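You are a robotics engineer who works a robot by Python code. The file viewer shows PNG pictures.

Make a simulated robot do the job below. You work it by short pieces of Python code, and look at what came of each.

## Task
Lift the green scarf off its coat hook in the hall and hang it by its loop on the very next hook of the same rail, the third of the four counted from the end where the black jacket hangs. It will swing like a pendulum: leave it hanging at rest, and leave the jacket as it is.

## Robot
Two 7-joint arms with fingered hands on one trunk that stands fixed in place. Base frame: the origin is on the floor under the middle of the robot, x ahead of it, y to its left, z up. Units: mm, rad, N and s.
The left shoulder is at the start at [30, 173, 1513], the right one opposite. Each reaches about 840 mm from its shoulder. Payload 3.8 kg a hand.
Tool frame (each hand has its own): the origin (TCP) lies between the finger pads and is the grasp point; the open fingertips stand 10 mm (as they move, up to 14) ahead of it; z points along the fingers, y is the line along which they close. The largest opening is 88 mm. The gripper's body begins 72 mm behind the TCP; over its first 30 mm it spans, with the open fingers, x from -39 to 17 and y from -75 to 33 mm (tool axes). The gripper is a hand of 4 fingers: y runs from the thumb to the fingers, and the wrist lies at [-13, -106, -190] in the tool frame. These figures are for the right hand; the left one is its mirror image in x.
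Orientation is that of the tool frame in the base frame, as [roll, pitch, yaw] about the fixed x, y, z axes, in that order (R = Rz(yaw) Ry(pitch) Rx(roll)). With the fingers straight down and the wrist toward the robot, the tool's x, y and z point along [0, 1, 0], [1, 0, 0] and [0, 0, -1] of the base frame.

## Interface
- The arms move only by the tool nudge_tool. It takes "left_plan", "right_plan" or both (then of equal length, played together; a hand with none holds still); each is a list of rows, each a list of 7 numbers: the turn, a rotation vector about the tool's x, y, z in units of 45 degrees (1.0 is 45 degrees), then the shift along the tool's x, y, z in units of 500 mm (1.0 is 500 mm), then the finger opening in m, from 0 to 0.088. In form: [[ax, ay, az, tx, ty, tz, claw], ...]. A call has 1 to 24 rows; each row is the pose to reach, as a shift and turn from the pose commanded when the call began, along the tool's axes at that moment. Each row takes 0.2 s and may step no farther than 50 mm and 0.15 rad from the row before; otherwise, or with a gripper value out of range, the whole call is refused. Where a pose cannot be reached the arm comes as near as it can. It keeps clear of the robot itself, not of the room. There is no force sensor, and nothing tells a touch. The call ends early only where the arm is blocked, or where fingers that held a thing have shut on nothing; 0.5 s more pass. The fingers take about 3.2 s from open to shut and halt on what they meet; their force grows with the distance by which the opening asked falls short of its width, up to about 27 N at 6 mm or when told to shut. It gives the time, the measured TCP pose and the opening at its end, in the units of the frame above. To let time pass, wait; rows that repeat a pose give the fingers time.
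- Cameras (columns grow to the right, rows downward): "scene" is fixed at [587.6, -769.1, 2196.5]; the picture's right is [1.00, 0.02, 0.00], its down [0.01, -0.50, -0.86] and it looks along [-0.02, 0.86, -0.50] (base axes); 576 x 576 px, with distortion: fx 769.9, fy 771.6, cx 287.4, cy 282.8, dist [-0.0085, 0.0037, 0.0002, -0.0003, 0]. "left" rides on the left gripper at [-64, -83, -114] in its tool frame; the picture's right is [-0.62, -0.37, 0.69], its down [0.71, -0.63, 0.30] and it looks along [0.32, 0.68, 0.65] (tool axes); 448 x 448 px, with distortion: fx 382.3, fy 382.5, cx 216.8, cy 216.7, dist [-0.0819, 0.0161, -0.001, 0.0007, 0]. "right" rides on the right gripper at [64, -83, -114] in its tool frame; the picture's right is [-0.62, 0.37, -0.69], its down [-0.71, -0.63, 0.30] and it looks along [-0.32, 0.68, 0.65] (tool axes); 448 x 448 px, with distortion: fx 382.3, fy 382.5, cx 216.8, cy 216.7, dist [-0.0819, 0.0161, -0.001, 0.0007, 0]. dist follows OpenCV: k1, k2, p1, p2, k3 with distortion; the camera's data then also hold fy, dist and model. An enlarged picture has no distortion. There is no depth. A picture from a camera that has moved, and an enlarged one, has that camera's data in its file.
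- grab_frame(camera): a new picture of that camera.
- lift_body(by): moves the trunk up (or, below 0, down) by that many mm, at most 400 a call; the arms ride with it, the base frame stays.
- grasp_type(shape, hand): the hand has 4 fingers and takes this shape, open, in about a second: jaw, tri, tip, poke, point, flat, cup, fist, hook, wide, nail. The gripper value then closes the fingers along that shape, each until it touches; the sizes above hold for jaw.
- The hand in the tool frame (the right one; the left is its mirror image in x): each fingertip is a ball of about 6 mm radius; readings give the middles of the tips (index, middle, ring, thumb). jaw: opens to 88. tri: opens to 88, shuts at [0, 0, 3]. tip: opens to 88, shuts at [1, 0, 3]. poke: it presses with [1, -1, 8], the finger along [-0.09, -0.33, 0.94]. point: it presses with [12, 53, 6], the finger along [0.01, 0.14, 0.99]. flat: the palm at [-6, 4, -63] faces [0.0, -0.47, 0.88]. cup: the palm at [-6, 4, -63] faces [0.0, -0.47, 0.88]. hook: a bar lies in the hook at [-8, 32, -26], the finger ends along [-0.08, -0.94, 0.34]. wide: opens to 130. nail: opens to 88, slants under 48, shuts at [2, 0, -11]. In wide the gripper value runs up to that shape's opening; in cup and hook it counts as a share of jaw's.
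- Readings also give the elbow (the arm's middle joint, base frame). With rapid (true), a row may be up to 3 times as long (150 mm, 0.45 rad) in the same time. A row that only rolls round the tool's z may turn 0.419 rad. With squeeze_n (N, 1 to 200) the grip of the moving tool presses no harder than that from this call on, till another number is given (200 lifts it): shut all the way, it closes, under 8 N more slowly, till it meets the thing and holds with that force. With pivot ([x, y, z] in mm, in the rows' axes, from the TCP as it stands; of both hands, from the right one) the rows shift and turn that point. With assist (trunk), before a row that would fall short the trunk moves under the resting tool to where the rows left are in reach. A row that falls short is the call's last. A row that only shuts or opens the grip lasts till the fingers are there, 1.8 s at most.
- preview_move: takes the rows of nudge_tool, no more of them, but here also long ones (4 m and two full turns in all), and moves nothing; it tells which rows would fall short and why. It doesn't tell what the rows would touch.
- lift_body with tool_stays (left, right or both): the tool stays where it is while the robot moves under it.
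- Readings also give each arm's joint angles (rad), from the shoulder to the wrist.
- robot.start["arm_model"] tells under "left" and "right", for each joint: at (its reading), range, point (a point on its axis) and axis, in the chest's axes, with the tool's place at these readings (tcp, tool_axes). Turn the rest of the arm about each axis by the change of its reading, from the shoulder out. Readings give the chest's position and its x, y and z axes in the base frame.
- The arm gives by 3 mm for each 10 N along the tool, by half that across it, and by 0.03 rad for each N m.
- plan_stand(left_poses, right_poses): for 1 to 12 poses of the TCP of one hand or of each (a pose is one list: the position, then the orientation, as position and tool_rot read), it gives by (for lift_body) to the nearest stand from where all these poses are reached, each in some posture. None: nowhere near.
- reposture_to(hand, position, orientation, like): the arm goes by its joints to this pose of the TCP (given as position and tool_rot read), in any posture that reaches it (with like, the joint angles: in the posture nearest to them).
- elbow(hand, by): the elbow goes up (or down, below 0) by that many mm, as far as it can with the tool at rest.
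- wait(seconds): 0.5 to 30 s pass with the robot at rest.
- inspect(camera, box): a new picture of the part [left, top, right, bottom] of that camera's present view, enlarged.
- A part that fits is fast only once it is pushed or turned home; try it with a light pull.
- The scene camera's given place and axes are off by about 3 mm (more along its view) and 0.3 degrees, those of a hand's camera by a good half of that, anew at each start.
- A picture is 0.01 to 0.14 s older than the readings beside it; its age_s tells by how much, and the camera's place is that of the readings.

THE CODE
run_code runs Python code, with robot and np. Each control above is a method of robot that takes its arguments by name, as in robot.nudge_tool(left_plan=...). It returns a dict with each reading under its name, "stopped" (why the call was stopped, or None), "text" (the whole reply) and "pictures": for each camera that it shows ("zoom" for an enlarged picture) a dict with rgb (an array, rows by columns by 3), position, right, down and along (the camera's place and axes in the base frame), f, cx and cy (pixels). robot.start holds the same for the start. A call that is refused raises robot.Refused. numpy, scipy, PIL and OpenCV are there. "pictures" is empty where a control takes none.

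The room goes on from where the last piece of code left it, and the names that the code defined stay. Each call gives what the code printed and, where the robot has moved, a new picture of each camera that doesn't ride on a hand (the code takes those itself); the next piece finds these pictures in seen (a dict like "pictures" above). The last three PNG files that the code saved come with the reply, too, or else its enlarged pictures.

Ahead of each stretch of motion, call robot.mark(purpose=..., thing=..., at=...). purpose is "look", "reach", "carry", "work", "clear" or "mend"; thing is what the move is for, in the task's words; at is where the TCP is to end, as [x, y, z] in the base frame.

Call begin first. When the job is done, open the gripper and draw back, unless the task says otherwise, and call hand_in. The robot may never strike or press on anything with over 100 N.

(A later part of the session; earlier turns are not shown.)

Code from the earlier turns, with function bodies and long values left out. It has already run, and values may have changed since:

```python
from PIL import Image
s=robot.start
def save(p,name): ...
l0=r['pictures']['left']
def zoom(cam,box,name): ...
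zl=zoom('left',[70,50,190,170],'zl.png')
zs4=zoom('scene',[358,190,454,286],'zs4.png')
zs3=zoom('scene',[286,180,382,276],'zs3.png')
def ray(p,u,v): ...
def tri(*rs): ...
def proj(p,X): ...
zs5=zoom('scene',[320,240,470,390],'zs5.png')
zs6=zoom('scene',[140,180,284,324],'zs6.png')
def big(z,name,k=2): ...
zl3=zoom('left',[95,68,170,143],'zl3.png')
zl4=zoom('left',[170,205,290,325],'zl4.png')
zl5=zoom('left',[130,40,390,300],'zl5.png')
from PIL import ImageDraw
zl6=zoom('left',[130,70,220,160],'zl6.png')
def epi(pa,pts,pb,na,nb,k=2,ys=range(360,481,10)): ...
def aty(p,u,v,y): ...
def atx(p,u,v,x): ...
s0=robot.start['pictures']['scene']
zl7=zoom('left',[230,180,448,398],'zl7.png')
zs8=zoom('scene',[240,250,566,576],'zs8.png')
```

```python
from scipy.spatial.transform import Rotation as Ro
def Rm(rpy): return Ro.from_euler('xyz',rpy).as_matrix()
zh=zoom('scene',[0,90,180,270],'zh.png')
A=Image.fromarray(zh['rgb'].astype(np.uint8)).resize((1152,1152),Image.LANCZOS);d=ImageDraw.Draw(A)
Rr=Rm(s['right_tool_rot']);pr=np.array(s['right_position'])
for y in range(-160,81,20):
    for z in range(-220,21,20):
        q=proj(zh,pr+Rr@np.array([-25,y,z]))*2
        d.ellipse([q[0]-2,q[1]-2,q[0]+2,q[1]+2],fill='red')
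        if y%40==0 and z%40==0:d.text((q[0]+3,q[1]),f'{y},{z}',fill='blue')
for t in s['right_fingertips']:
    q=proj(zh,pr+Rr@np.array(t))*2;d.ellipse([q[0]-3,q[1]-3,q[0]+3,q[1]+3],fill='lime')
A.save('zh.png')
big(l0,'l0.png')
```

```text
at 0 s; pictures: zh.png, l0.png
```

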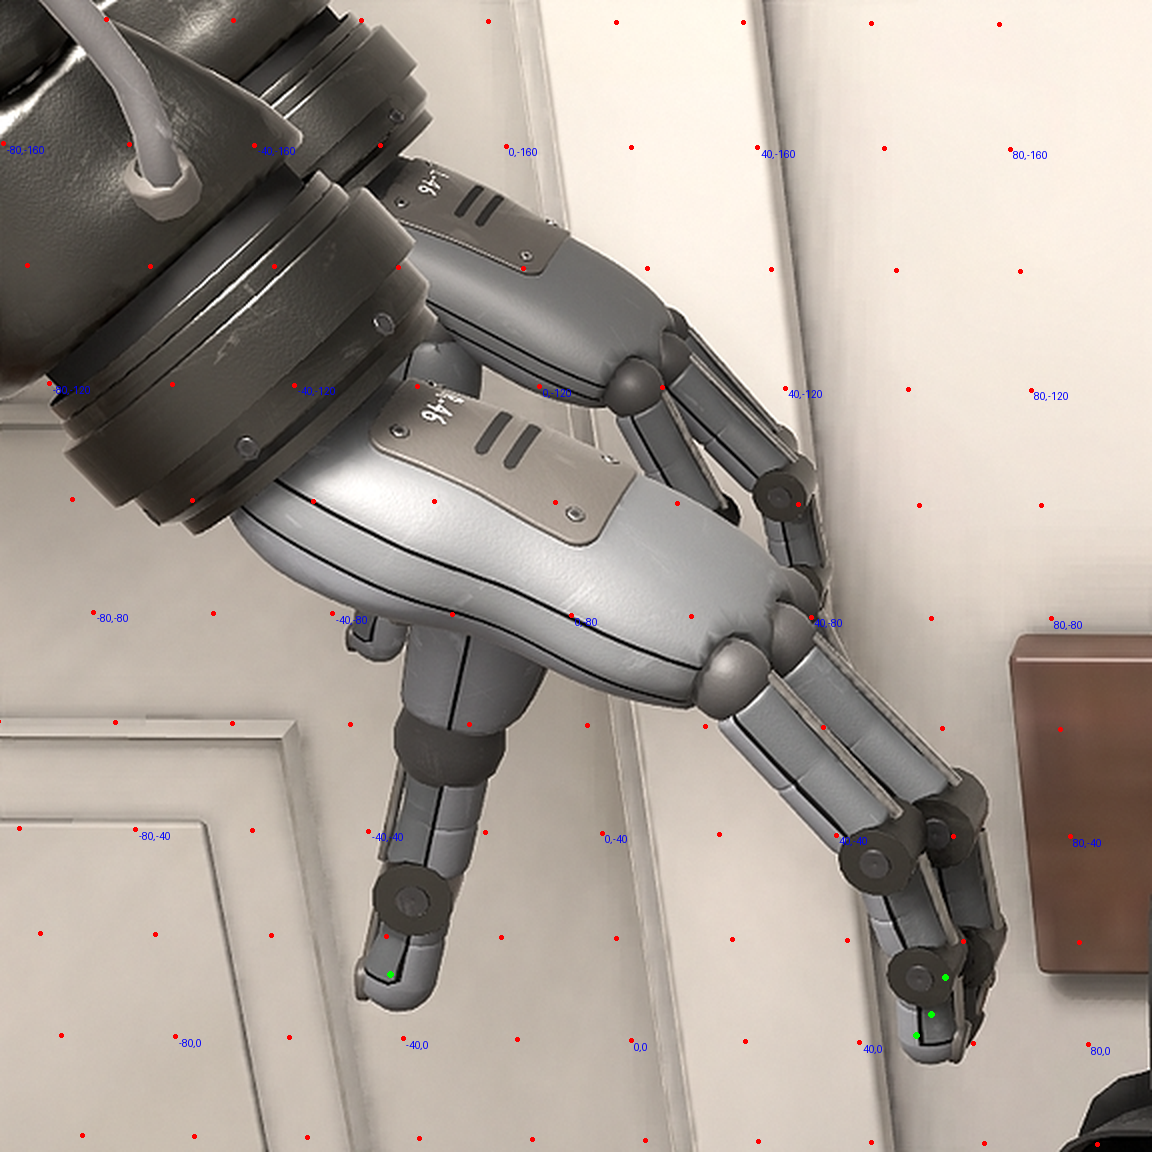

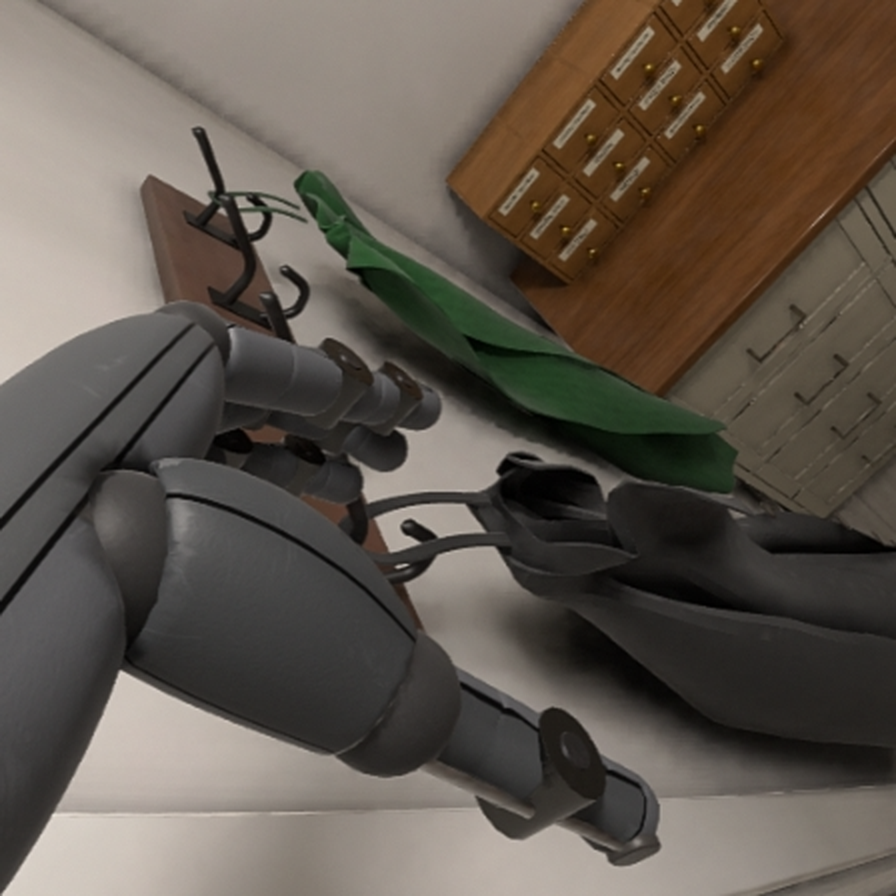

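```python
from scipy.interpolate import CubicSpline, PchipInterpolator
from scipy.spatial.transform import Slerp
from scipy.spatial.distance import cdist
def seg(a,b,r,st=3):
    a=np.array(a,float);b=np.array(b,float);n=max(2,int(np.linalg.norm(b-a)/st)+1)
    return [list(a+(b-a)*t)+[r] for t in np.linspace(0,1,n)]
def poly(P,r):
    o=[]
    for a,b in zip(P[:-1],P[1:]):o+=seg(a,b,r)
    return o
def handmodel(w):
    t=w/2+6;k=w/88;o=[]
    for xt,xm in((-5,-7),(9,11),(23,30)):
        o+=poly([(xm,27,-68),((xm+xt)/2,28+23*k,-29-6*k),(xt,t+7-4*k,-9),(xt,t,2)],7.5)
    o+=poly([(0,-t,2),(-3,-t+4*k-8*(1-k),-15),(-6,-25-9*k,-42)],7)+seg((-6,-25-9*k,-42),(-6,-25,-75),13)
    for x in(-7,2,11,20,29):o+=seg((x,22,-71),(x,-45,-99),10,5)
    o+=seg((13,-57,-125),(13,-106,-190),37,8)+[[13,-106,-190,50]]+[[-64,-83,-114,22]]
    return np.array(o)
HX=[394,519,643.5,768.2]
def hook(x): return np.array(poly([(x,478,1612),(x,449,1612.5),(x,443,1616),(x,415.3,1652.6),(x,415.3,1655)],5)+poly([(x,477,1585),(x,465,1567),(x,455,1564),(x,445,1567),(x,439.5,1576),(x,438,1592)],4.7))
obs={f'h{i+1}':hook(x) for i,x in enumerate(HX)}
obs['rail']=np.array([[x,484,z,3] for x in range(330,831,5) for z in range(1565,1650,6)])
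obs['jacket']=np.array([[x,y,z,10] for x in range(345,425,10) for y in range(390,440,10) for z in range(1500,1546,9)]+[[x,y,z,10] for x in range(345,450,10) for y in range(358,460,10) for z in range(1400,1500,10)]+poly([(380,416,1549),(380,450,1620)],4)+poly([(405,416,1549),(405,450,1620)],4))
scarf=np.array([[x,y,z,4] for x in range(673,826,4) for z in np.arange(np.interp(x,[673,696,715,730,781,826],[1531,1537,1545,1549,1553,1545])-4,1470,-4) for y in (408,414,420+max(0,(1530-z))*0.3)])
loop=np.array(poly([(755,428,1543),(754,430,1560),(754,434,1573),(753,447,1596),(758,451,1614),(768,452,1620),(778,451,1614),(783,447,1596),(783,434,1573),(782,428,1543)],3))
def ori(th,ps):
    th=np.radians(th);z=np.array([np.cos(th),0,-np.sin(th)]);y=np.array([0,1.,0]);R=np.c_[np.cross(y,z),y,z]
    return R@Ro.from_rotvec([-np.radians(ps),0,0]).as_matrix()
def clear(p,R,w,dx=0,skip=()):
    H=handmodel(w);P=H[:,:3]@R.T+p;o={}
    ob=dict(obs);ob['scarf']=scarf+[dx,0,0,0];ob['loop']=loop+[dx,0,0,0]
    for k,O in ob.items():
        if k in skip: continue
        d=(cdist(P,O[:,:3])-H[:,3:4]-O[:,3]).min()
        if d<40:o[k]=round(float(d))
    o['wall']=round(float((498-P[:,1]-H[:,3]).min()))
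    return o
print(ori(30,8).round(2))
for th,ps,p in[(0,5,(722,415,1525)),(15,8,(728,415,1525)),(30,8,(735,415,1525)),(40,8,(742,415,1527)),(45,10,(742,415,1527)),(50,10,(742,415,1527))]:
    print(th,ps,p,clear(np.array(p),ori(th,ps),88),clear(np.array(p),ori(th,ps),20),clear(np.array(p)-[124.7,0,0],ori(th,ps),88,-124.7))
cur={'p':np.array(s['left_position']),'R':Rm(s['left_tool_rot'])}
def rows(poses):
    return [list(Ro.from_matrix(cur['R'].T@R).as_rotvec()/(np.pi/4))+list(cur['R'].T@(np.array(p)-cur['p'])/500)+[w/1000] for p,R,w in poses]
for th,ps,p in[(30,8,(735,415,1525)),(42,10,(742,415,1527))]:
    R=ori(th,ps);p=np.array(p)
    r=robot.preview_move(left_plan=rows([((600,320,1600),R,88),(p,R,88),(p+[0,-60,60],R,88),(p+[-125,-60,60],R,88),(p+[-125,0,0],R,88)]));print(r['text'])
```

```text
[[-0.5  -0.12  0.86]
 [ 0.    0.99  0.14]
 [-0.87  0.07 -0.5 ]]
0 5 (722, 415, 1525) {'h3': 24, 'rail': 28, 'scarf': 6, 'wall': 23} {'h3': 24, 'scarf': -8, 'loop': 25, 'wall': 45} {'h2': 24, 'rail': 28, 'jacket': -10, 'scarf': 6, 'wall': 23}
15 8 (728, 415, 1525) {'h3': 14, 'rail': 23, 'scarf': 7, 'loop': 39, 'wall': 24} {'h3': 14, 'rail': 37, 'scarf': -8, 'loop': 19, 'wall': 47} {'h2': 14, 'rail': 23, 'jacket': 22, 'scarf': 7, 'loop': 39, 'wall': 24}
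30 8 (735, 415, 1525) {'h3': 18, 'h4': 36, 'rail': 17, 'scarf': 6, 'loop': 34, 'wall': 24} {'h3': 18, 'h4': 38, 'rail': 33, 'scarf': -8, 'loop': 12, 'wall': 47} {'h2': 18, 'h3': 36, 'rail': 17, 'scarf': 6, 'loop': 34, 'wall': 24}
40 8 (742, 415, 1527) {'h3': 19, 'h4': 29, 'rail': 14, 'scarf': 12, 'loop': 30, 'wall': 24} {'h3': 19, 'h4': 32, 'rail': 31, 'scarf': -6, 'loop': 5, 'wall': 47} {'h2': 19, 'h3': 29, 'rail': 14, 'scarf': 12, 'loop': 30, 'wall': 24}
45 10 (742, 415, 1527) {'h3': 19, 'h4': 29, 'rail': 14, 'scarf': 18, 'loop': 30, 'wall': 25} {'h3': 19, 'h4': 31, 'rail': 32, 'scarf': -6, 'loop': 5, 'wall': 48} {'h2': 19, 'h3': 29, 'rail': 14, 'scarf': 18, 'loop': 30, 'wall': 25}
50 10 (742, 415, 1527) {'h3': 20, 'h4': 28, 'rail': 13, 'scarf': 20, 'loop': 29, 'wall': 25} {'h3': 20, 'h4': 29, 'rail': 32, 'scarf': -6, 'loop': 5, 'wall': 48} {'h2': 20, 'h3': 28, 'rail': 13, 'scarf': 20, 'loop': 29, 'wall': 25}
every row is in reach
left fingertips at the last pose, as now bent (base frame): [[609.0, 463.0, 1532.0], [602.0, 464.0, 1519.0], [593.0, 464.0, 1509.0], [617.0, 365.0, 1521.0]]
every row is in reach
left fingertips at the last pose, as now bent (base frame): [[616.0, 463.0, 1535.0], [607.0, 464.0, 1524.0], [596.0, 464.0, 1516.0], [625.0, 365.0, 1521.0]]
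at 0 s; pictures: scene
```

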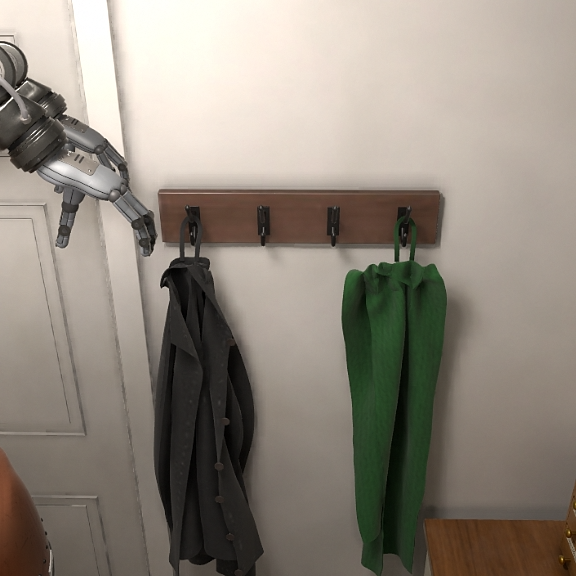

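```python
Rg=ori(42,10)
def ease(t): return t*t*(3-2*t)
def curve(W,n,e=ease):
    W=np.array(W,float);L=np.r_[0,np.cumsum(np.linalg.norm(np.diff(W,axis=0),axis=1))];L/=L[-1]
    c=PchipInterpolator(L,W) if len(W)>2 else (lambda t:W[0]+np.outer(t,W[1]-W[0]))
    t=e(np.arange(1,n+1)/n);return c(t),t
P,t=curve([cur['p'],(420,305,1680),(600,300,1625),(705,335,1588)],22)
sl=Slerp([0,1],Ro.from_matrix([cur['R'],Rg]))
path1=[(p,sl(k).as_matrix(),88) for p,k in zip(P,t)]
def check(path,dx=0,skip=()):
    pp,Rp=cur['p'],cur['R']
    for p,R,w in path:
        print(np.round(p),round(np.linalg.norm(p-pp)),round(Ro.from_matrix(Rp.T@R).magnitude(),3),clear(p,R,w,dx,skip));pp,Rp=p,R
check(path1)
P,t=curve([(705,335,1588),(728,385,1570),(739,410,1547),(742,415,1527)],10)
check([(p,Rg,88) for p in P])
r=robot.preview_move(left_plan=rows(path1));print(r)
```

```text
[ 255.  346. 1714.] 3 0.011 {'wall': 90}
[ 262.  343. 1713.] 8 0.031 {'wall': 94}
[ 275.  339. 1711.] 13 0.05 {'wall': 100}
[ 292.  333. 1708.] 18 0.066 {'wall': 109}
[ 312.  327. 1704.] 22 0.08 {'wall': 120}
[ 335.  320. 1699.] 25 0.092 {'wall': 128}
[ 361.  313. 1694.] 27 0.103 {'wall': 131}
[ 390.  308. 1687.] 29 0.111 {'wall': 132}
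[ 419.  305. 1680.] 31 0.117 {'wall': 132}
[ 450.  304. 1672.] 32 0.121 {'wall': 131}
[ 482.  302. 1663.] 33 0.123 {'wall': 130}
[ 513.  301. 1653.] 33 0.123 {'wall': 130}
[ 544.  301. 1643.] 33 0.121 {'wall': 131}
[ 574.  300. 1634.] 31 0.117 {'wall': 132}
[ 601.  300. 1625.] 29 0.111 {'wall': 133}
[ 626.  303. 1616.] 27 0.103 {'wall': 131}
[ 649.  310. 1608.] 25 0.092 {'wall': 125}
[ 668.  317. 1602.] 22 0.08 {'wall': 119}
[ 683.  325. 1596.] 18 0.066 {'wall': 113}
[ 695.  330. 1592.] 14 0.05 {'wall': 109}
[ 702.  334. 1589.] 9 0.031 {'wall': 106}
[ 705.  335. 1588.] 3 0.011 {'scarf': 38, 'wall': 105}
[ 706.  338. 1588.] 472 1.808 {'scarf': 36, 'wall': 102}
[ 710.  346. 1586.] 9 0.0 {'h3': 38, 'scarf': 30, 'wall': 94}
[ 716.  358. 1583.] 13 0.0 {'h3': 30, 'scarf': 23, 'wall': 82}
[ 722.  371. 1577.] 16 0.0 {'h3': 24, 'h4': 39, 'scarf': 16, 'loop': 28, 'wall': 69}
[ 728.  384. 1570.] 16 0.0 {'h3': 21, 'h4': 30, 'rail': 38, 'scarf': 12, 'loop': 17, 'wall': 55}
[ 734.  398. 1561.] 17 0.0 {'h3': 17, 'h4': 24, 'rail': 25, 'scarf': 17, 'loop': 15, 'wall': 42}
[ 738.  408. 1550.] 16 0.0 {'h3': 15, 'h4': 20, 'rail': 15, 'scarf': 27, 'loop': 22, 'wall': 31}
[ 741.  413. 1539.] 12 0.0 {'h3': 15, 'h4': 22, 'rail': 12, 'scarf': 24, 'loop': 27, 'wall': 27}
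[ 742.  415. 1530.] 9 0.0 {'h3': 18, 'h4': 27, 'rail': 14, 'scarf': 18, 'loop': 29, 'wall': 25}
[ 742.  415. 1527.] 3 0.0 {'h3': 19, 'h4': 29, 'rail': 14, 'scarf': 14, 'loop': 30, 'wall': 25}
{'stopped': None, 'text': 'every row is in reach\nleft fingertips at the last pose, as now bent (base frame): [[704.0, 383.0, 1596.0], [695.0, 384.0, 1585.0], [684.0, 384.0, 1577.0], [713.0, 286.0, 1582.0]]', 'every row is in reach': '', 'left fingertips at the last pose, as now bent (base frame)': [[704.0, 383.0, 1596.0], [695.0, 384.0, 1585.0], [684.0, 384.0, 1577.0], [713.0, 286.0, 1582.0]], 'pictures': {}}
at 0 s; pictures: scene
```

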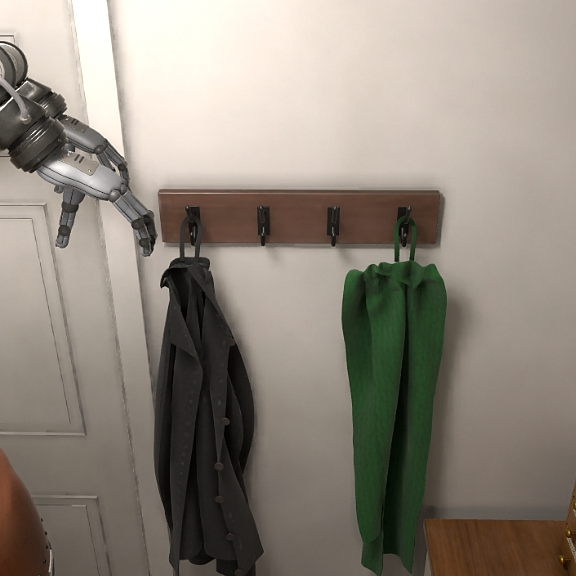

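```python
def go(path,**kw):
    r=robot.nudge_tool(left_plan=rows(path),**kw)
    pm=np.array(r['left_position']);Rmeas=Rm(r['left_tool_rot'])
    if r['stopped'] is None: cur['p'],cur['R']=np.array(path[-1][0],float),path[-1][1]
    else: cur['p'],cur['R']=pm,Rmeas
    print('stopped',r['stopped'],'t',r['time'],'pos',pm,'err',(pm-path[-1][0]).round(1),Ro.from_matrix(path[-1][1].T@Rmeas).as_rotvec().round(3),'w',r['left_width'],'tips',r['left_fingertips'],'elbow',r['left_elbow'],'q',r['left_joint angles'],r.get('chest position'))
    return r
P,t=curve([cur['p'],(420,305,1680),(600,300,1625),(705,335,1588)],20)
path1=[(p,sl(k).as_matrix(),88) for p,k in zip(P,t)]
robot.mark(purpose='reach',thing='green scarf',at=[742,415,1527])
r=go(path1)
l1=robot.grab_frame(camera='left')['pictures']['left'];big(l1,'l1.png')
```

```text
stopped None t 5.9 pos [ 705.7  333.8 1587.1] err [ 0.7 -1.2 -0.9] [0.002 0.    0.002] w 87.5 tips [[-4.8, 48.7, 1.7], [9.0, 49.9, 3.4], [22.8, 50.0, 0.4], [-0.5, -49.5, 0.9]] elbow [276.7, 248.4, 1711.5] q [0.042, 0.752, 0.225, 1.066, -1.632, 1.161, 2.534] [-0.4, -0.5, 1511.2]
at 6 s; pictures: scene, l1.png
```

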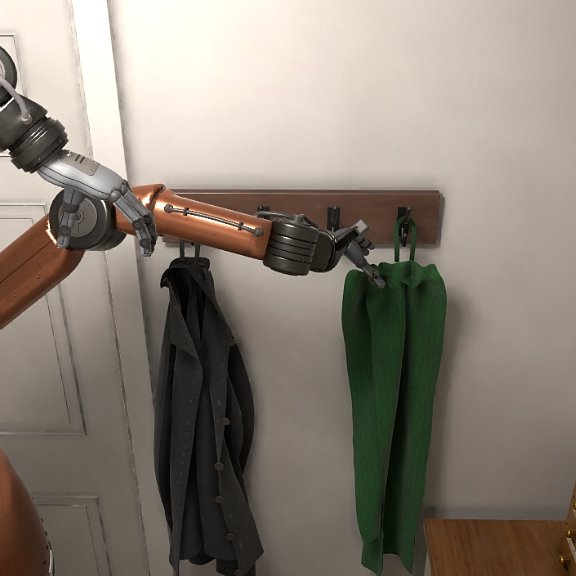

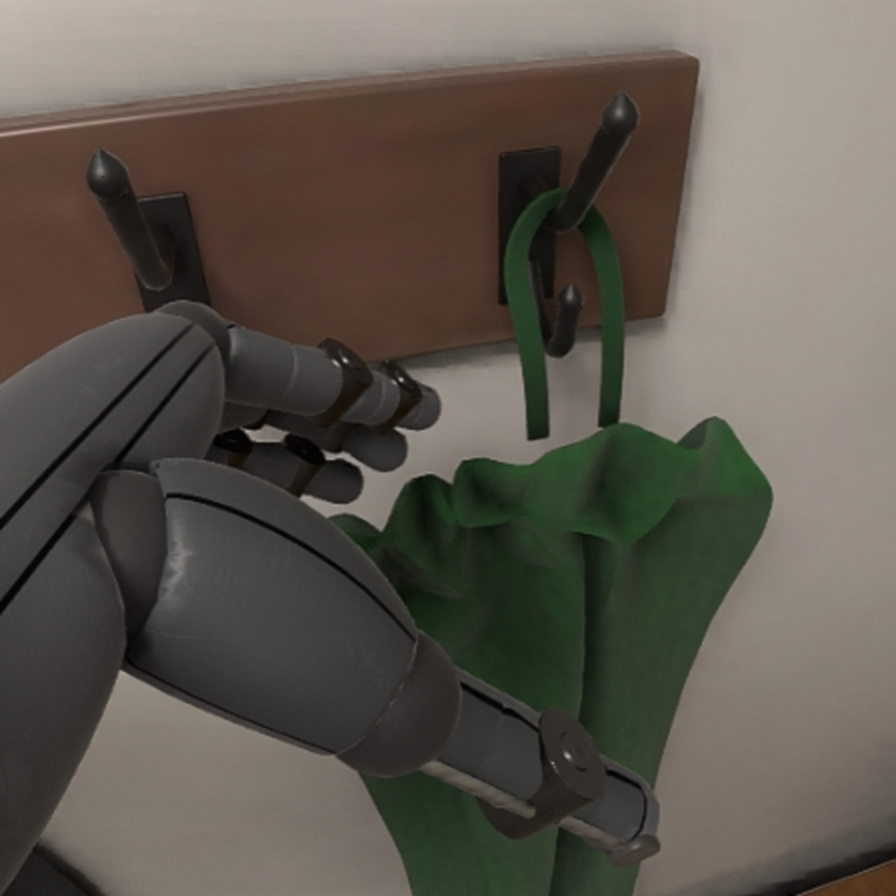

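```python
za=zoom('left',[230,35,350,155],'za.png');zb=zoom('left',[190,150,390,350],'zb.png');big(zb,'zb.png')
for n,a,b,c in [('h4 up',(zs4,308,115),(zl,111,64),(l1,619.5/2,114/2)),('h3 up',(zs3,294,172),(zl,165,190),(l1,106.5/2,175/2)),('h4 low',(zs4,282,275),(zl,211,187),(l1,570/2,299/2)),('loop endL',(zs4,232,430),(zl,315,233),(l1,538/2,437/2)),('loop top',(zs4,283,163),(zl,137,179),(l1,560/2,194/2)),('pleat',(zs5,219,125),(zl6,412/2,410/2),(l1,455/2,522/2)),('pleat R',(zs5,394,104),(zl6,240/2,160/2),(l1,684/2,449/2))]:
    print(n,tri(ray(*a),ray(*b),ray(*c)),tri(ray(*b),ray(*c)))
```

```text
h4 up (array([ 767.8,  415.3, 1652.5]), [1.6, 1.2, 0.9]) (array([ 766.4,  414.3, 1652.2]), [0.2, 0.2])
h3 up (array([ 643.1,  415. , 1652.4]), [1.5, 0.7, 0.9]) (array([ 642.6,  414.6, 1651.8]), [0.1, 0.1])
h4 low (array([ 767.7,  438.2, 1590.1]), [2.4, 1.8, 0.8]) (array([ 766.6,  437.3, 1589.5]), [0.6, 0.6])
loop endL (array([ 755.2,  428.6, 1543.6]), [2.5, 2.5, 0.6]) (array([ 754.2,  428. , 1542.9]), [1.3, 1.3])
loop top (array([ 767.7,  452.1, 1619.6]), [2.1, 2.0, 0.2]) (array([ 767. ,  451.3, 1618.8]), [0.9, 0.9])
pleat (array([ 718.9,  404.1, 1536.3]), [1.9, 1.2, 1.0]) (array([ 717.8,  403.6, 1536.1]), [0.4, 0.4])
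pleat R (array([ 796. ,  400.7, 1549.9]), [2.4, 1.7, 2.0]) (array([ 792.5,  399.1, 1550.9]), [0.7, 0.7])
at 6 s; pictures: za.png, zb.png
```

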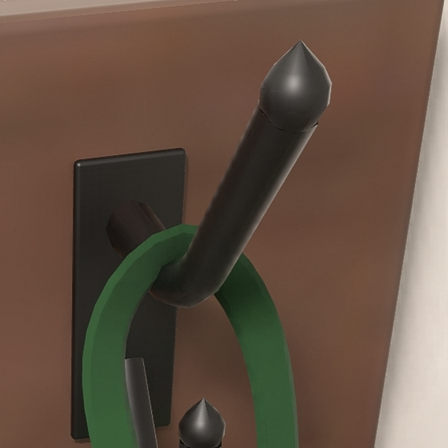

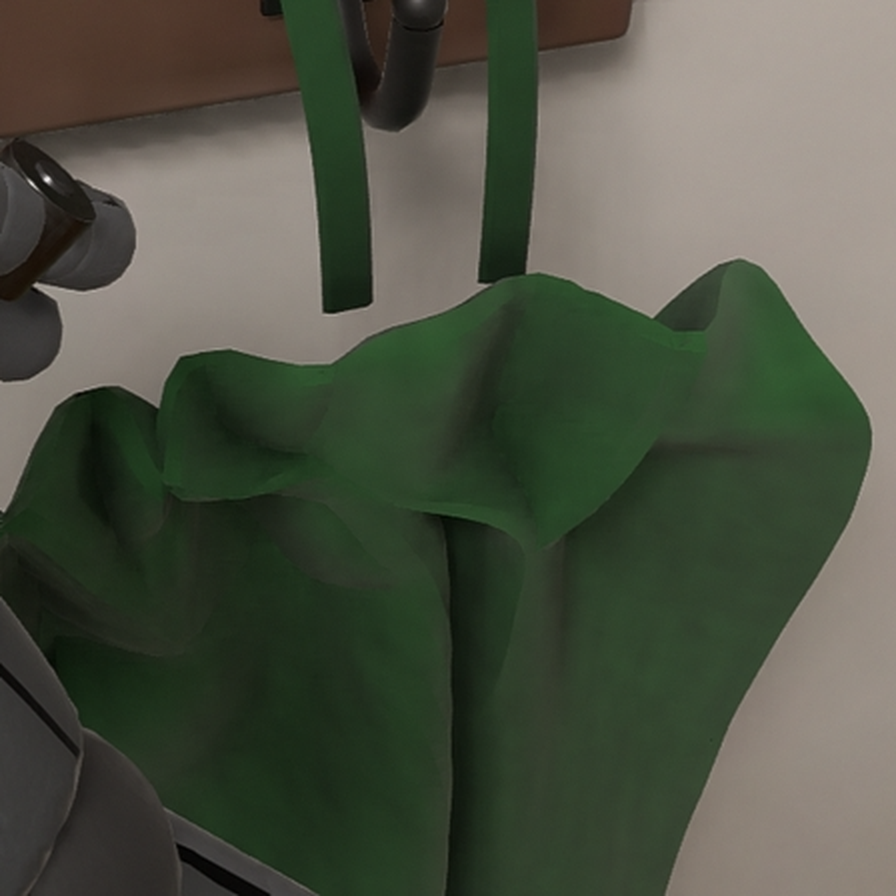

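```python
G=np.array([742,417,1525.])
P,t=curve([cur['p'],(728,385,1572),(739,410,1548),G],10)
robot.mark(purpose='reach',thing='green scarf',at=list(G))
r=go([(p,Rg,88) for p in P])
l2=robot.grab_frame(camera='left')['pictures']['left'];big(l2,'l2.png')
zc=zoom('scene',[310,180,470,340],'zc.png')
```

```text
stopped None t 8.3 pos [ 742.4  416.4 1524.3] err [ 0.4 -0.6 -0.7] [0.002 0.    0.002] w 87.5 tips [[-4.8, 48.7, 1.7], [9.0, 49.9, 3.4], [22.8, 50.0, 0.4], [-0.5, -49.5, 0.9]] elbow [310.1, 268.0, 1647.1] q [0.173, 0.948, 0.183, 0.798, -1.614, 0.97, 2.435] [-0.4, -0.6, 1511.2]
at 8 s; pictures: scene, l2.png, zc.png
```

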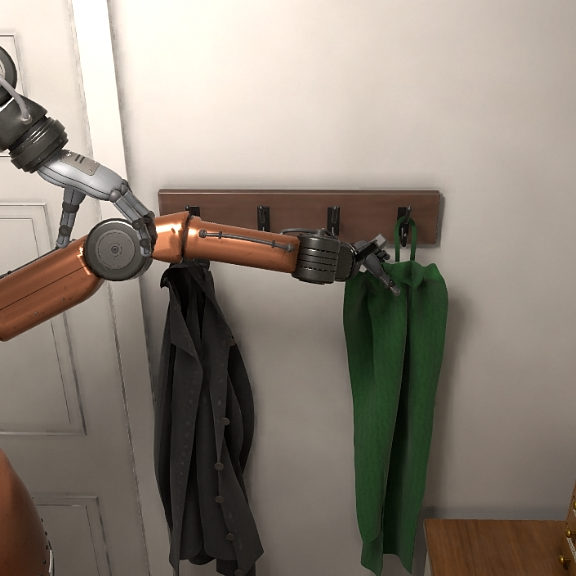

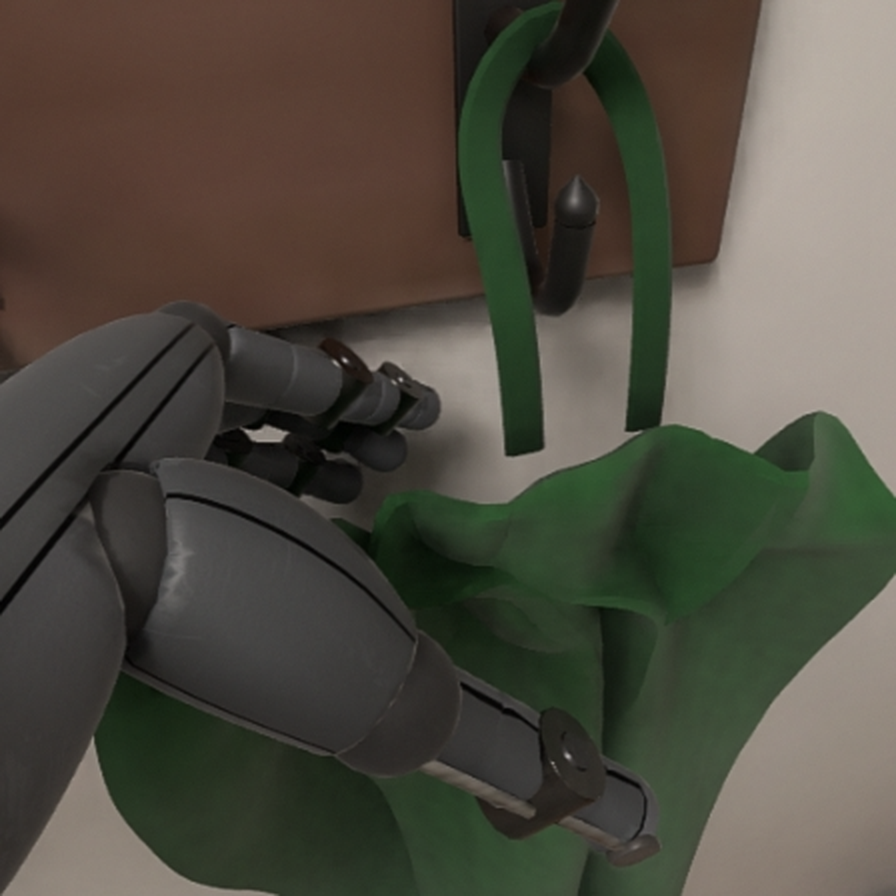

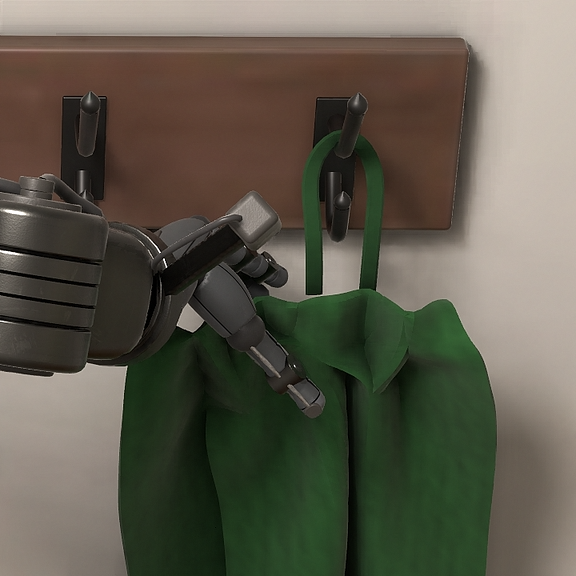

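```python
zs4b=zoom('scene',[358,190,454,286],'t.png');zs8b=zoom('scene',[240,250,566,576],'t.png')
def cmp(a,b,name):
    A=a['rgb'].mean(2);B=b['rgb'].mean(2);Image.fromarray((255*(np.dstack([A,B,B])/255)**.7).astype(np.uint8)).resize((1000,1000)).save(name)
cmp(zs4,zs4b,'c1.png');cmp(zs8,zs8b,'c2.png')
print(tri(ray(l2,525/2,453/2),ray(zc,314,294)),proj(l2,[755.2,428.6,1543.6])*2,proj(l2,[767.7,438.2,1590.1])*2)
```

```text
(array([ 755.8,  424.4, 1547.5]), [1.4, 1.4]) [519.05834835 451.31291511] [573.77091985 202.19710497]
at 8 s; pictures: t.png, c1.png, c2.png
```

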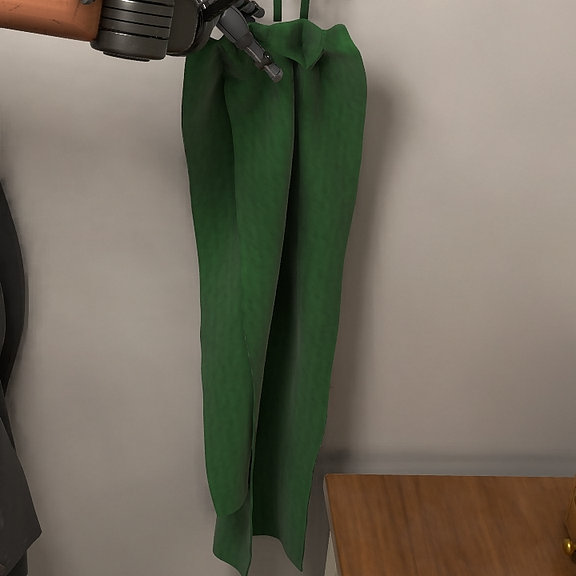

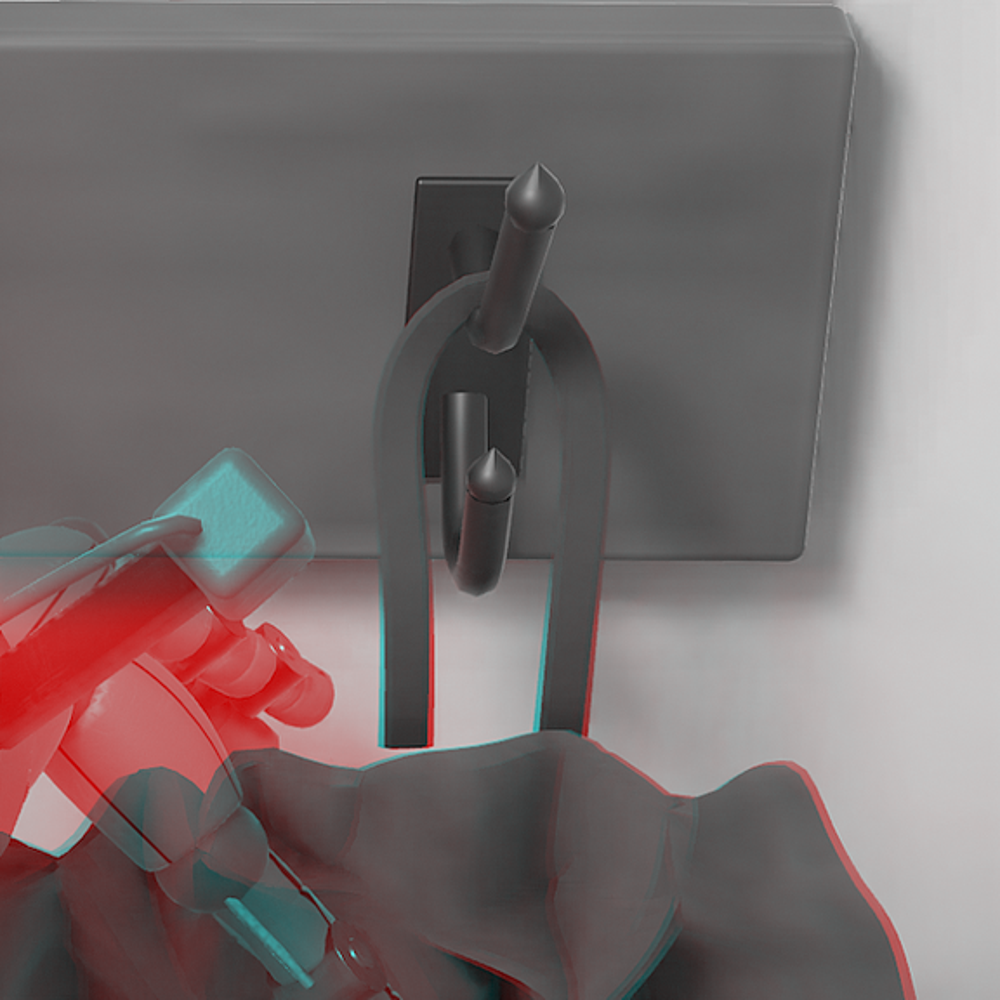

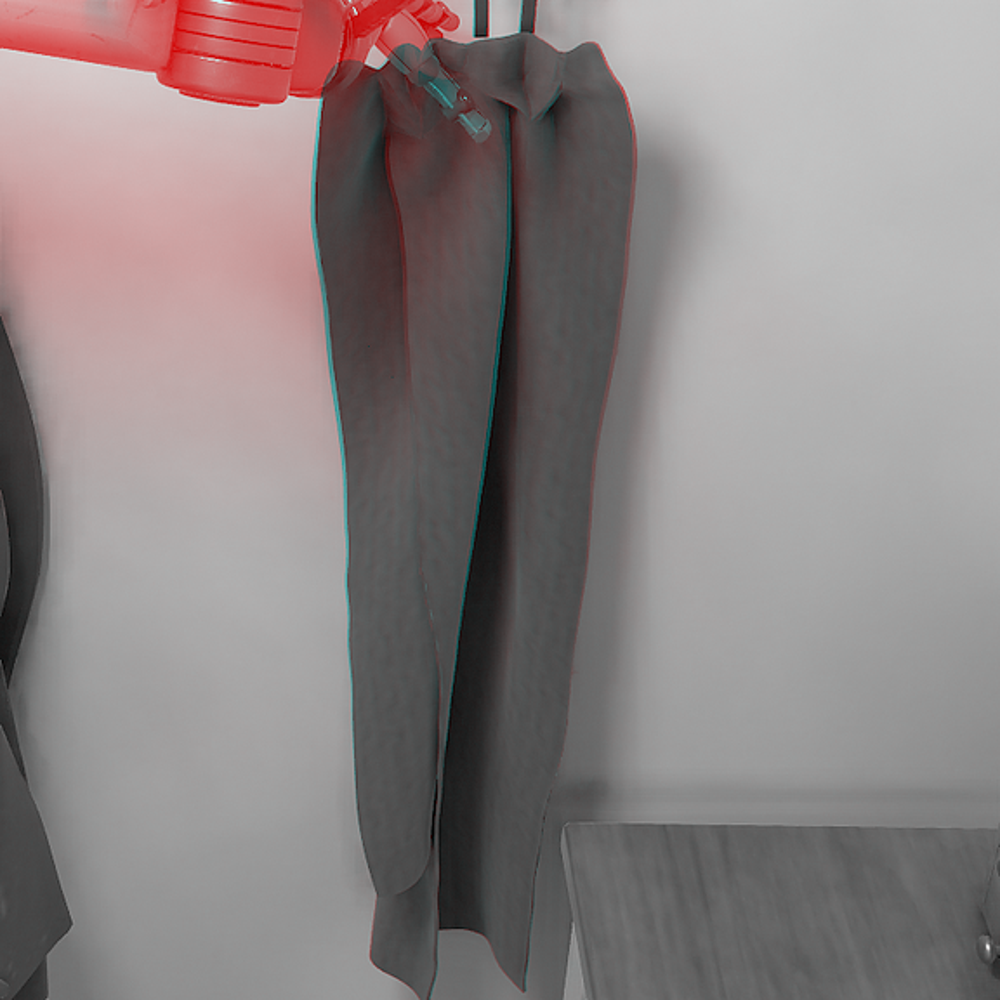

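```python
robot.mark(purpose='reach',thing='green scarf',at=list(G))
r=go([(G,Rg,0),(G,Rg,0)])
print(r['text'])
l3=robot.grab_frame(camera='left')['pictures']['left'];big(l3,'l3.png')
zc=zoom('scene',[330,180,470,320],'zc.png');big(zc,'zc.png')
```

```text
stopped None t 12.0 pos [ 742.1  416.  1525.7] err [ 0.1 -1.   0.7] [-0.     0.001  0.005] w 16.4 tips [[-5.0, 12.8, 3.7], [9.6, 15.0, 3.0], [23.2, 10.8, 0.3], [-1.6, -16.7, 1.5]] elbow [309.6, 266.8, 1647.4] q [0.171, 0.949, 0.182, 0.792, -1.616, 0.97, 2.433] [-0.5, -0.7, 1511.2]
time: 12.0
left_position: [742.1, 416.0, 1525.7]
left_tool_rot: [2.961, 0.836, 3.134]
left_width: 16.4
left_shape: jaw
left_fingertips: [[-5.0, 12.8, 3.7], [9.6, 15.0, 3.0], [23.2, 10.8, 0.3], [-1.6, -16.7, 1.5]]
left_joint angles: [0.171, 0.949, 0.182, 0.792, -1.616, 0.97, 2.433]
left_elbow: [309.6, 266.8, 1647.4]
right_position: [362.0, 10.3, 1794.0]
right_tool_rot: [3.141, 0.0, 1.572]
right_width: 87.5
right_shape: jaw
right_fingertips: [[4.9, 49.6, 2.4], [-9.0, 49.4, 2.7], [-23.4, 49.7, -0.6], [0.6, -49.4, 0.5]]
right_joint angles: [-1.101, 0.223, -0.188, 1.206, -0.66, 1.536, 0.764]
right_elbow: [85.4, -193.0, 1832.3]
left joints allow a turn about the tool's z of: [1.047, -0.175]
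trunk travel left (down, up): [-520.0, 70.0]
chest position: [-0.5, -0.7, 1511.2]
chest axes: [[1.0, 0.0, -0.0002], [0.0, 1.0, 0.0001], [0.0002, -0.0001, 1.0]]
at 12 s; pictures: scene, l3.png, zc.png
```

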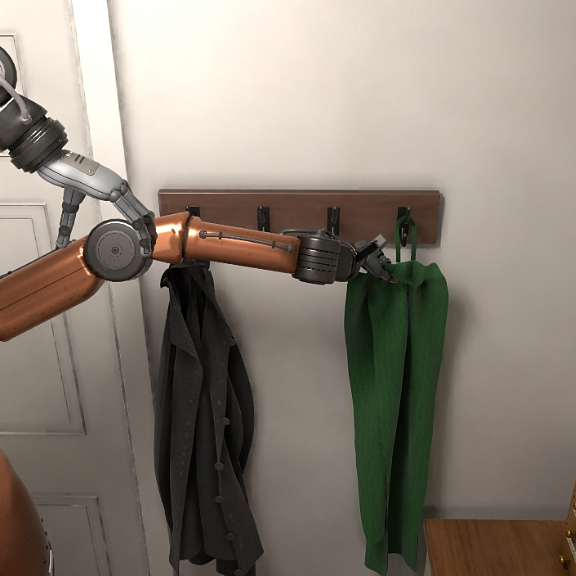

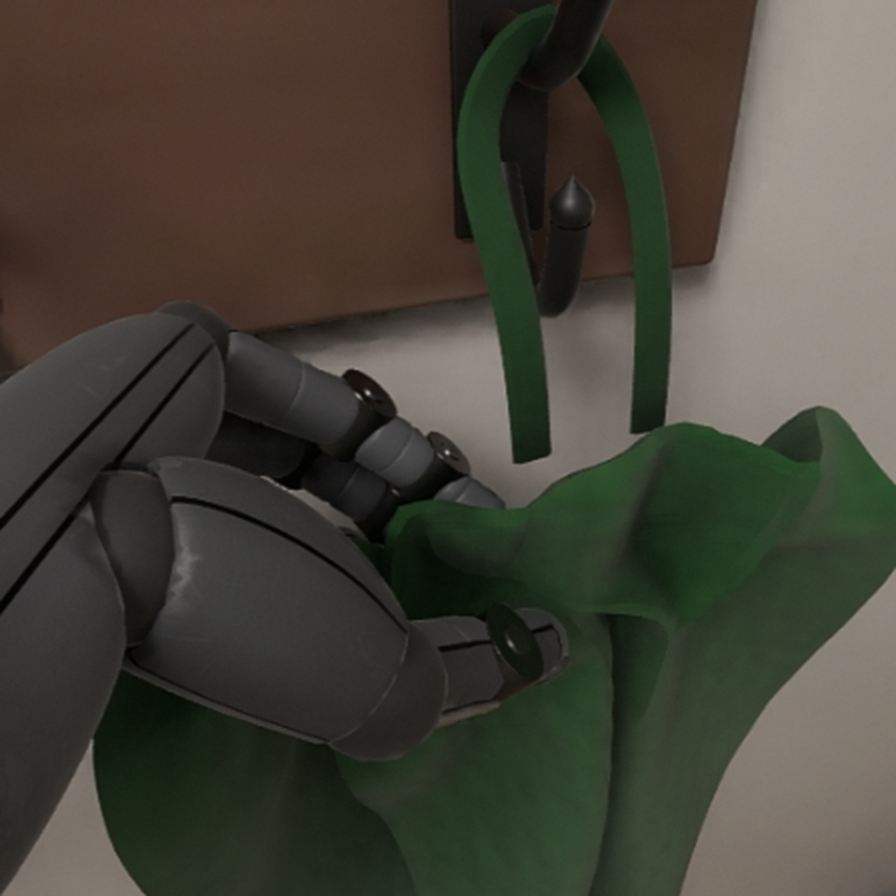

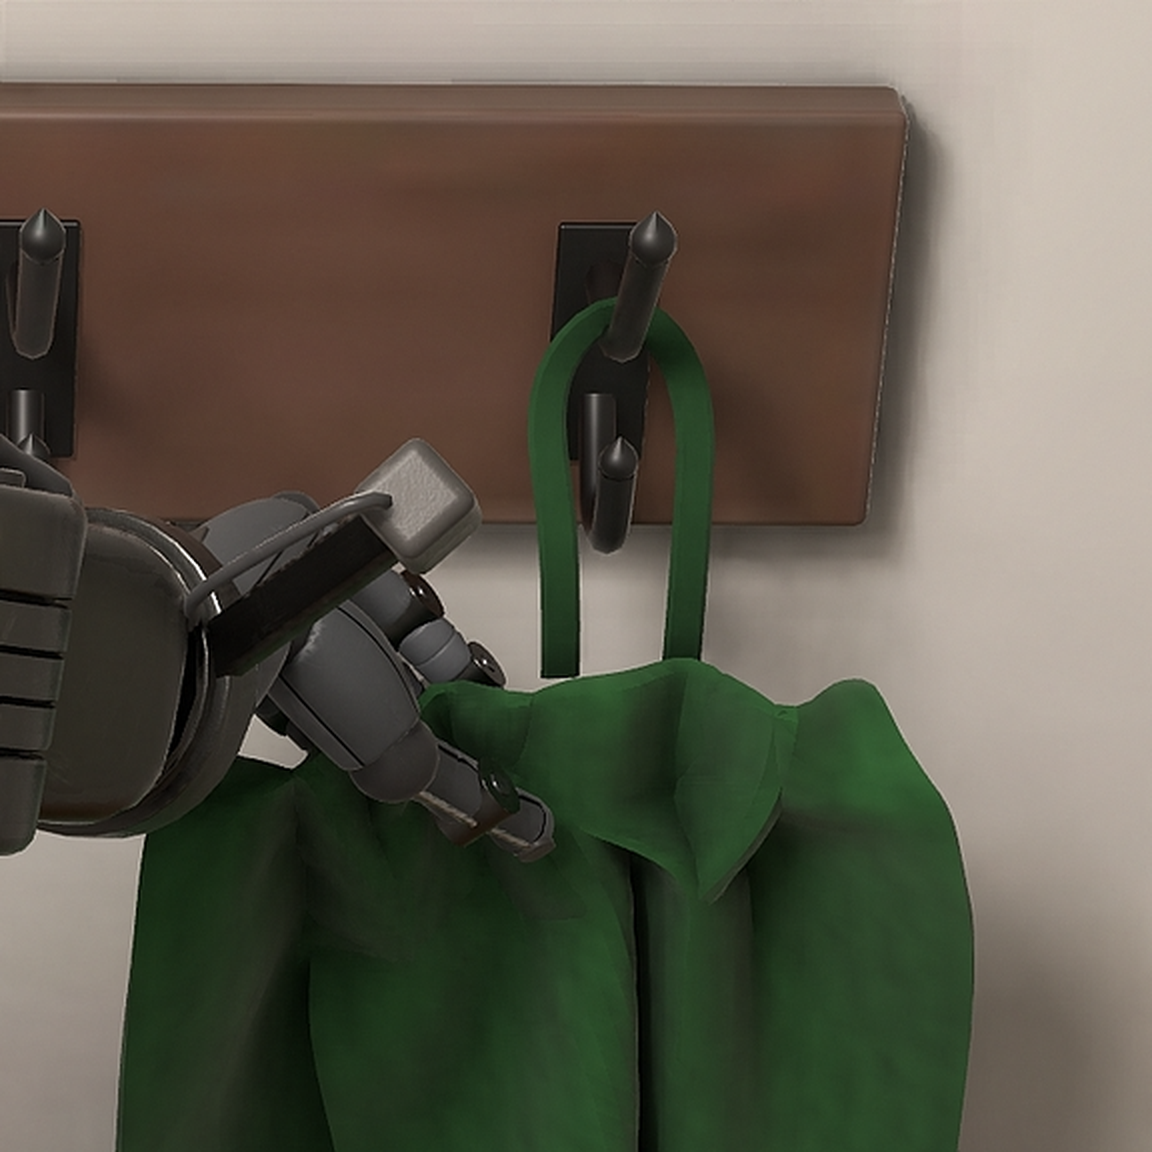

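```python
robot.mark(purpose='carry',thing='green scarf',at=list(G+[0,-62,58]))
P,t=curve([G,G+[0,-4,11],G+[0,-19,31]],6)
r=go([(p,Rg,0) for p in P])
l4=robot.grab_frame(camera='left')['pictures']['left'];big(l4,'l4.png')
zd=zoom('scene',[330,170,470,310],'zd.png');big(zd,'zd.png')
```

```text
stopped None t 13.5 pos [ 743.1  398.8 1551.6] err [ 1.1  0.8 -4.4] [ 0.008  0.007 -0.007] w 15.5 tips [[-5.1, 16.5, 3.9], [9.9, 13.0, 2.5], [22.8, 7.4, -1.6], [-6.1, -14.9, 2.5]] elbow [310.6, 254.9, 1658.1] q [0.127, 0.937, 0.199, 0.747, -1.571, 1.03, 2.367] [0.7, 1.0, 1512.0]
at 14 s; pictures: scene, l4.png, zd.png
```

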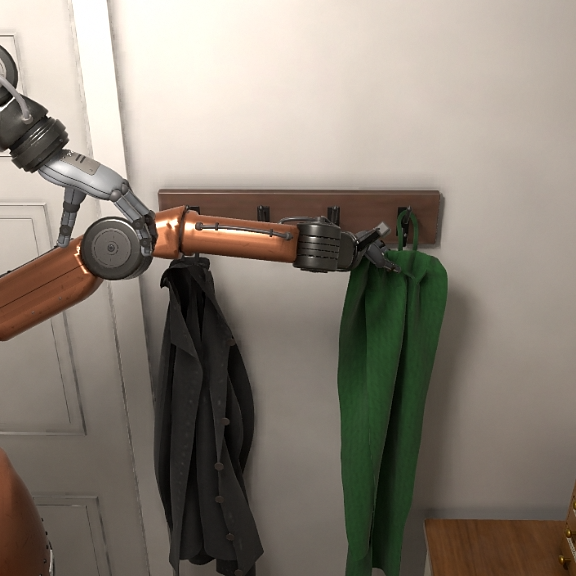

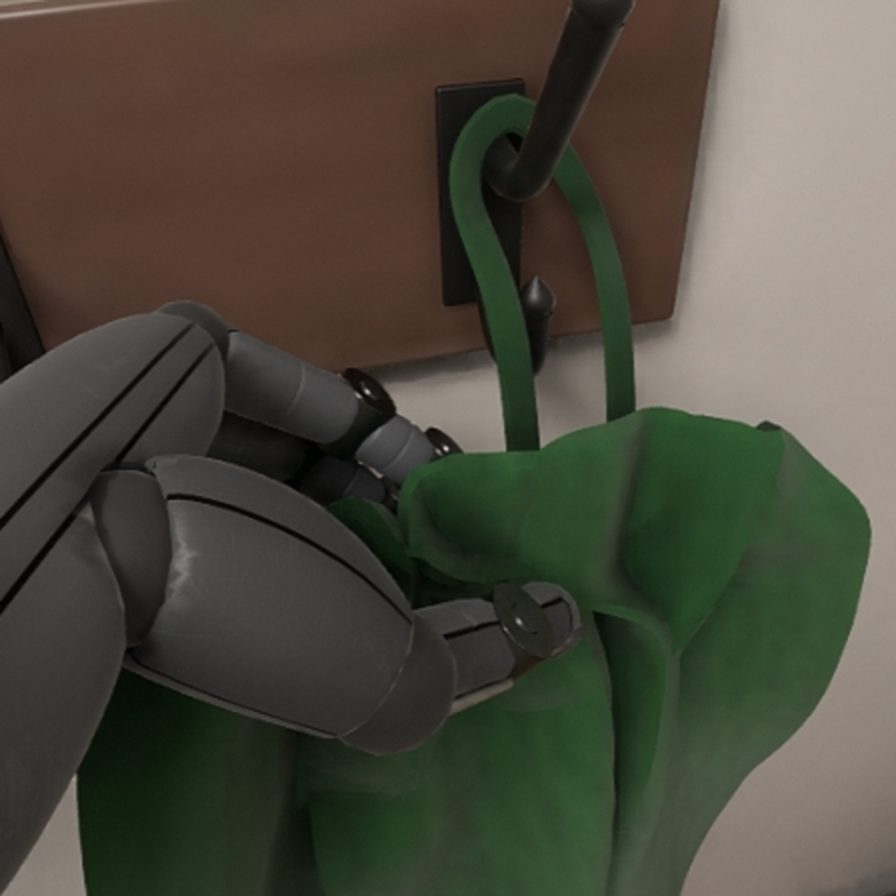

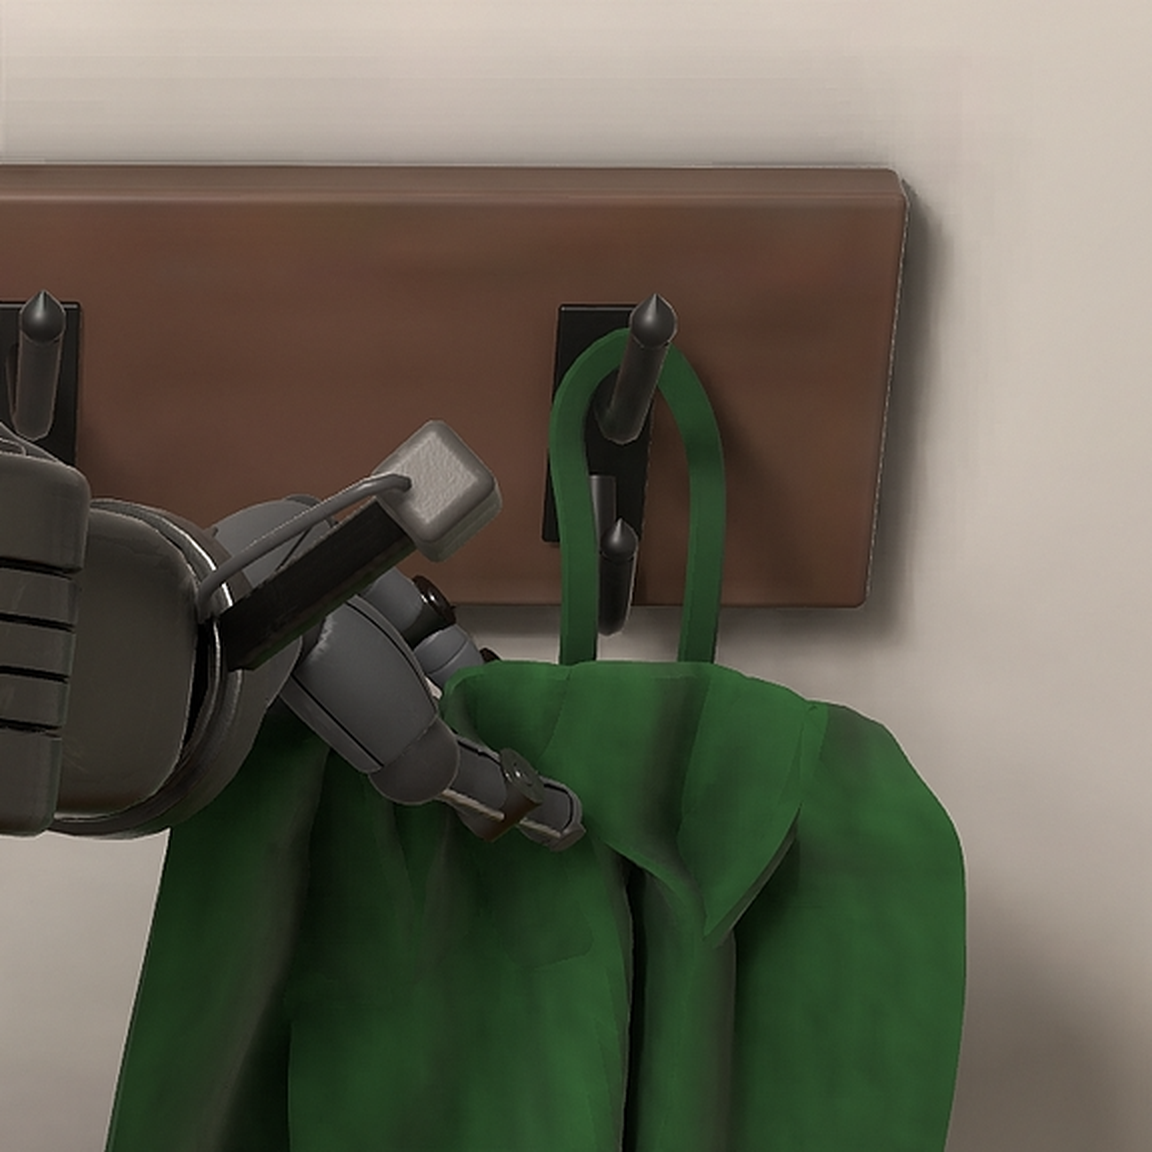

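```python
print('loop top',tri(ray(l4,514/2,110/2),ray(zd,634/2,345/2)))
print('low ball',tri(ray(l4,538/2,299/2),ray(zd,619/2,543/2)))
print('before',tri(ray(l3,548/2,20/2),ray(zc,618/2,314/2)))
l4b=robot.grab_frame(camera='left');print(l4b['text']);l4b=l4b['pictures']['left']
ze=zoom('left',[170,20,390,240],'ze.png');big(ze,'ze.png')
zf=zoom('scene',[358,190,454,286],'zf.png');big(zf,'zf.png')
sc=robot.grab_frame(camera='scene')['pictures']['scene'];save(sc,'sc.png')
```

```text
loop top (array([ 774.2,  474.3, 1621.3]), [0.4, 0.4])
low ball (array([ 769.3,  441.2, 1589.8]), [0.8, 0.8])
before (array([ 768.5,  455.8, 1618.5]), [0.3, 0.3])
taken
at 14 s; pictures: ze.png, zf.png, sc.png
```

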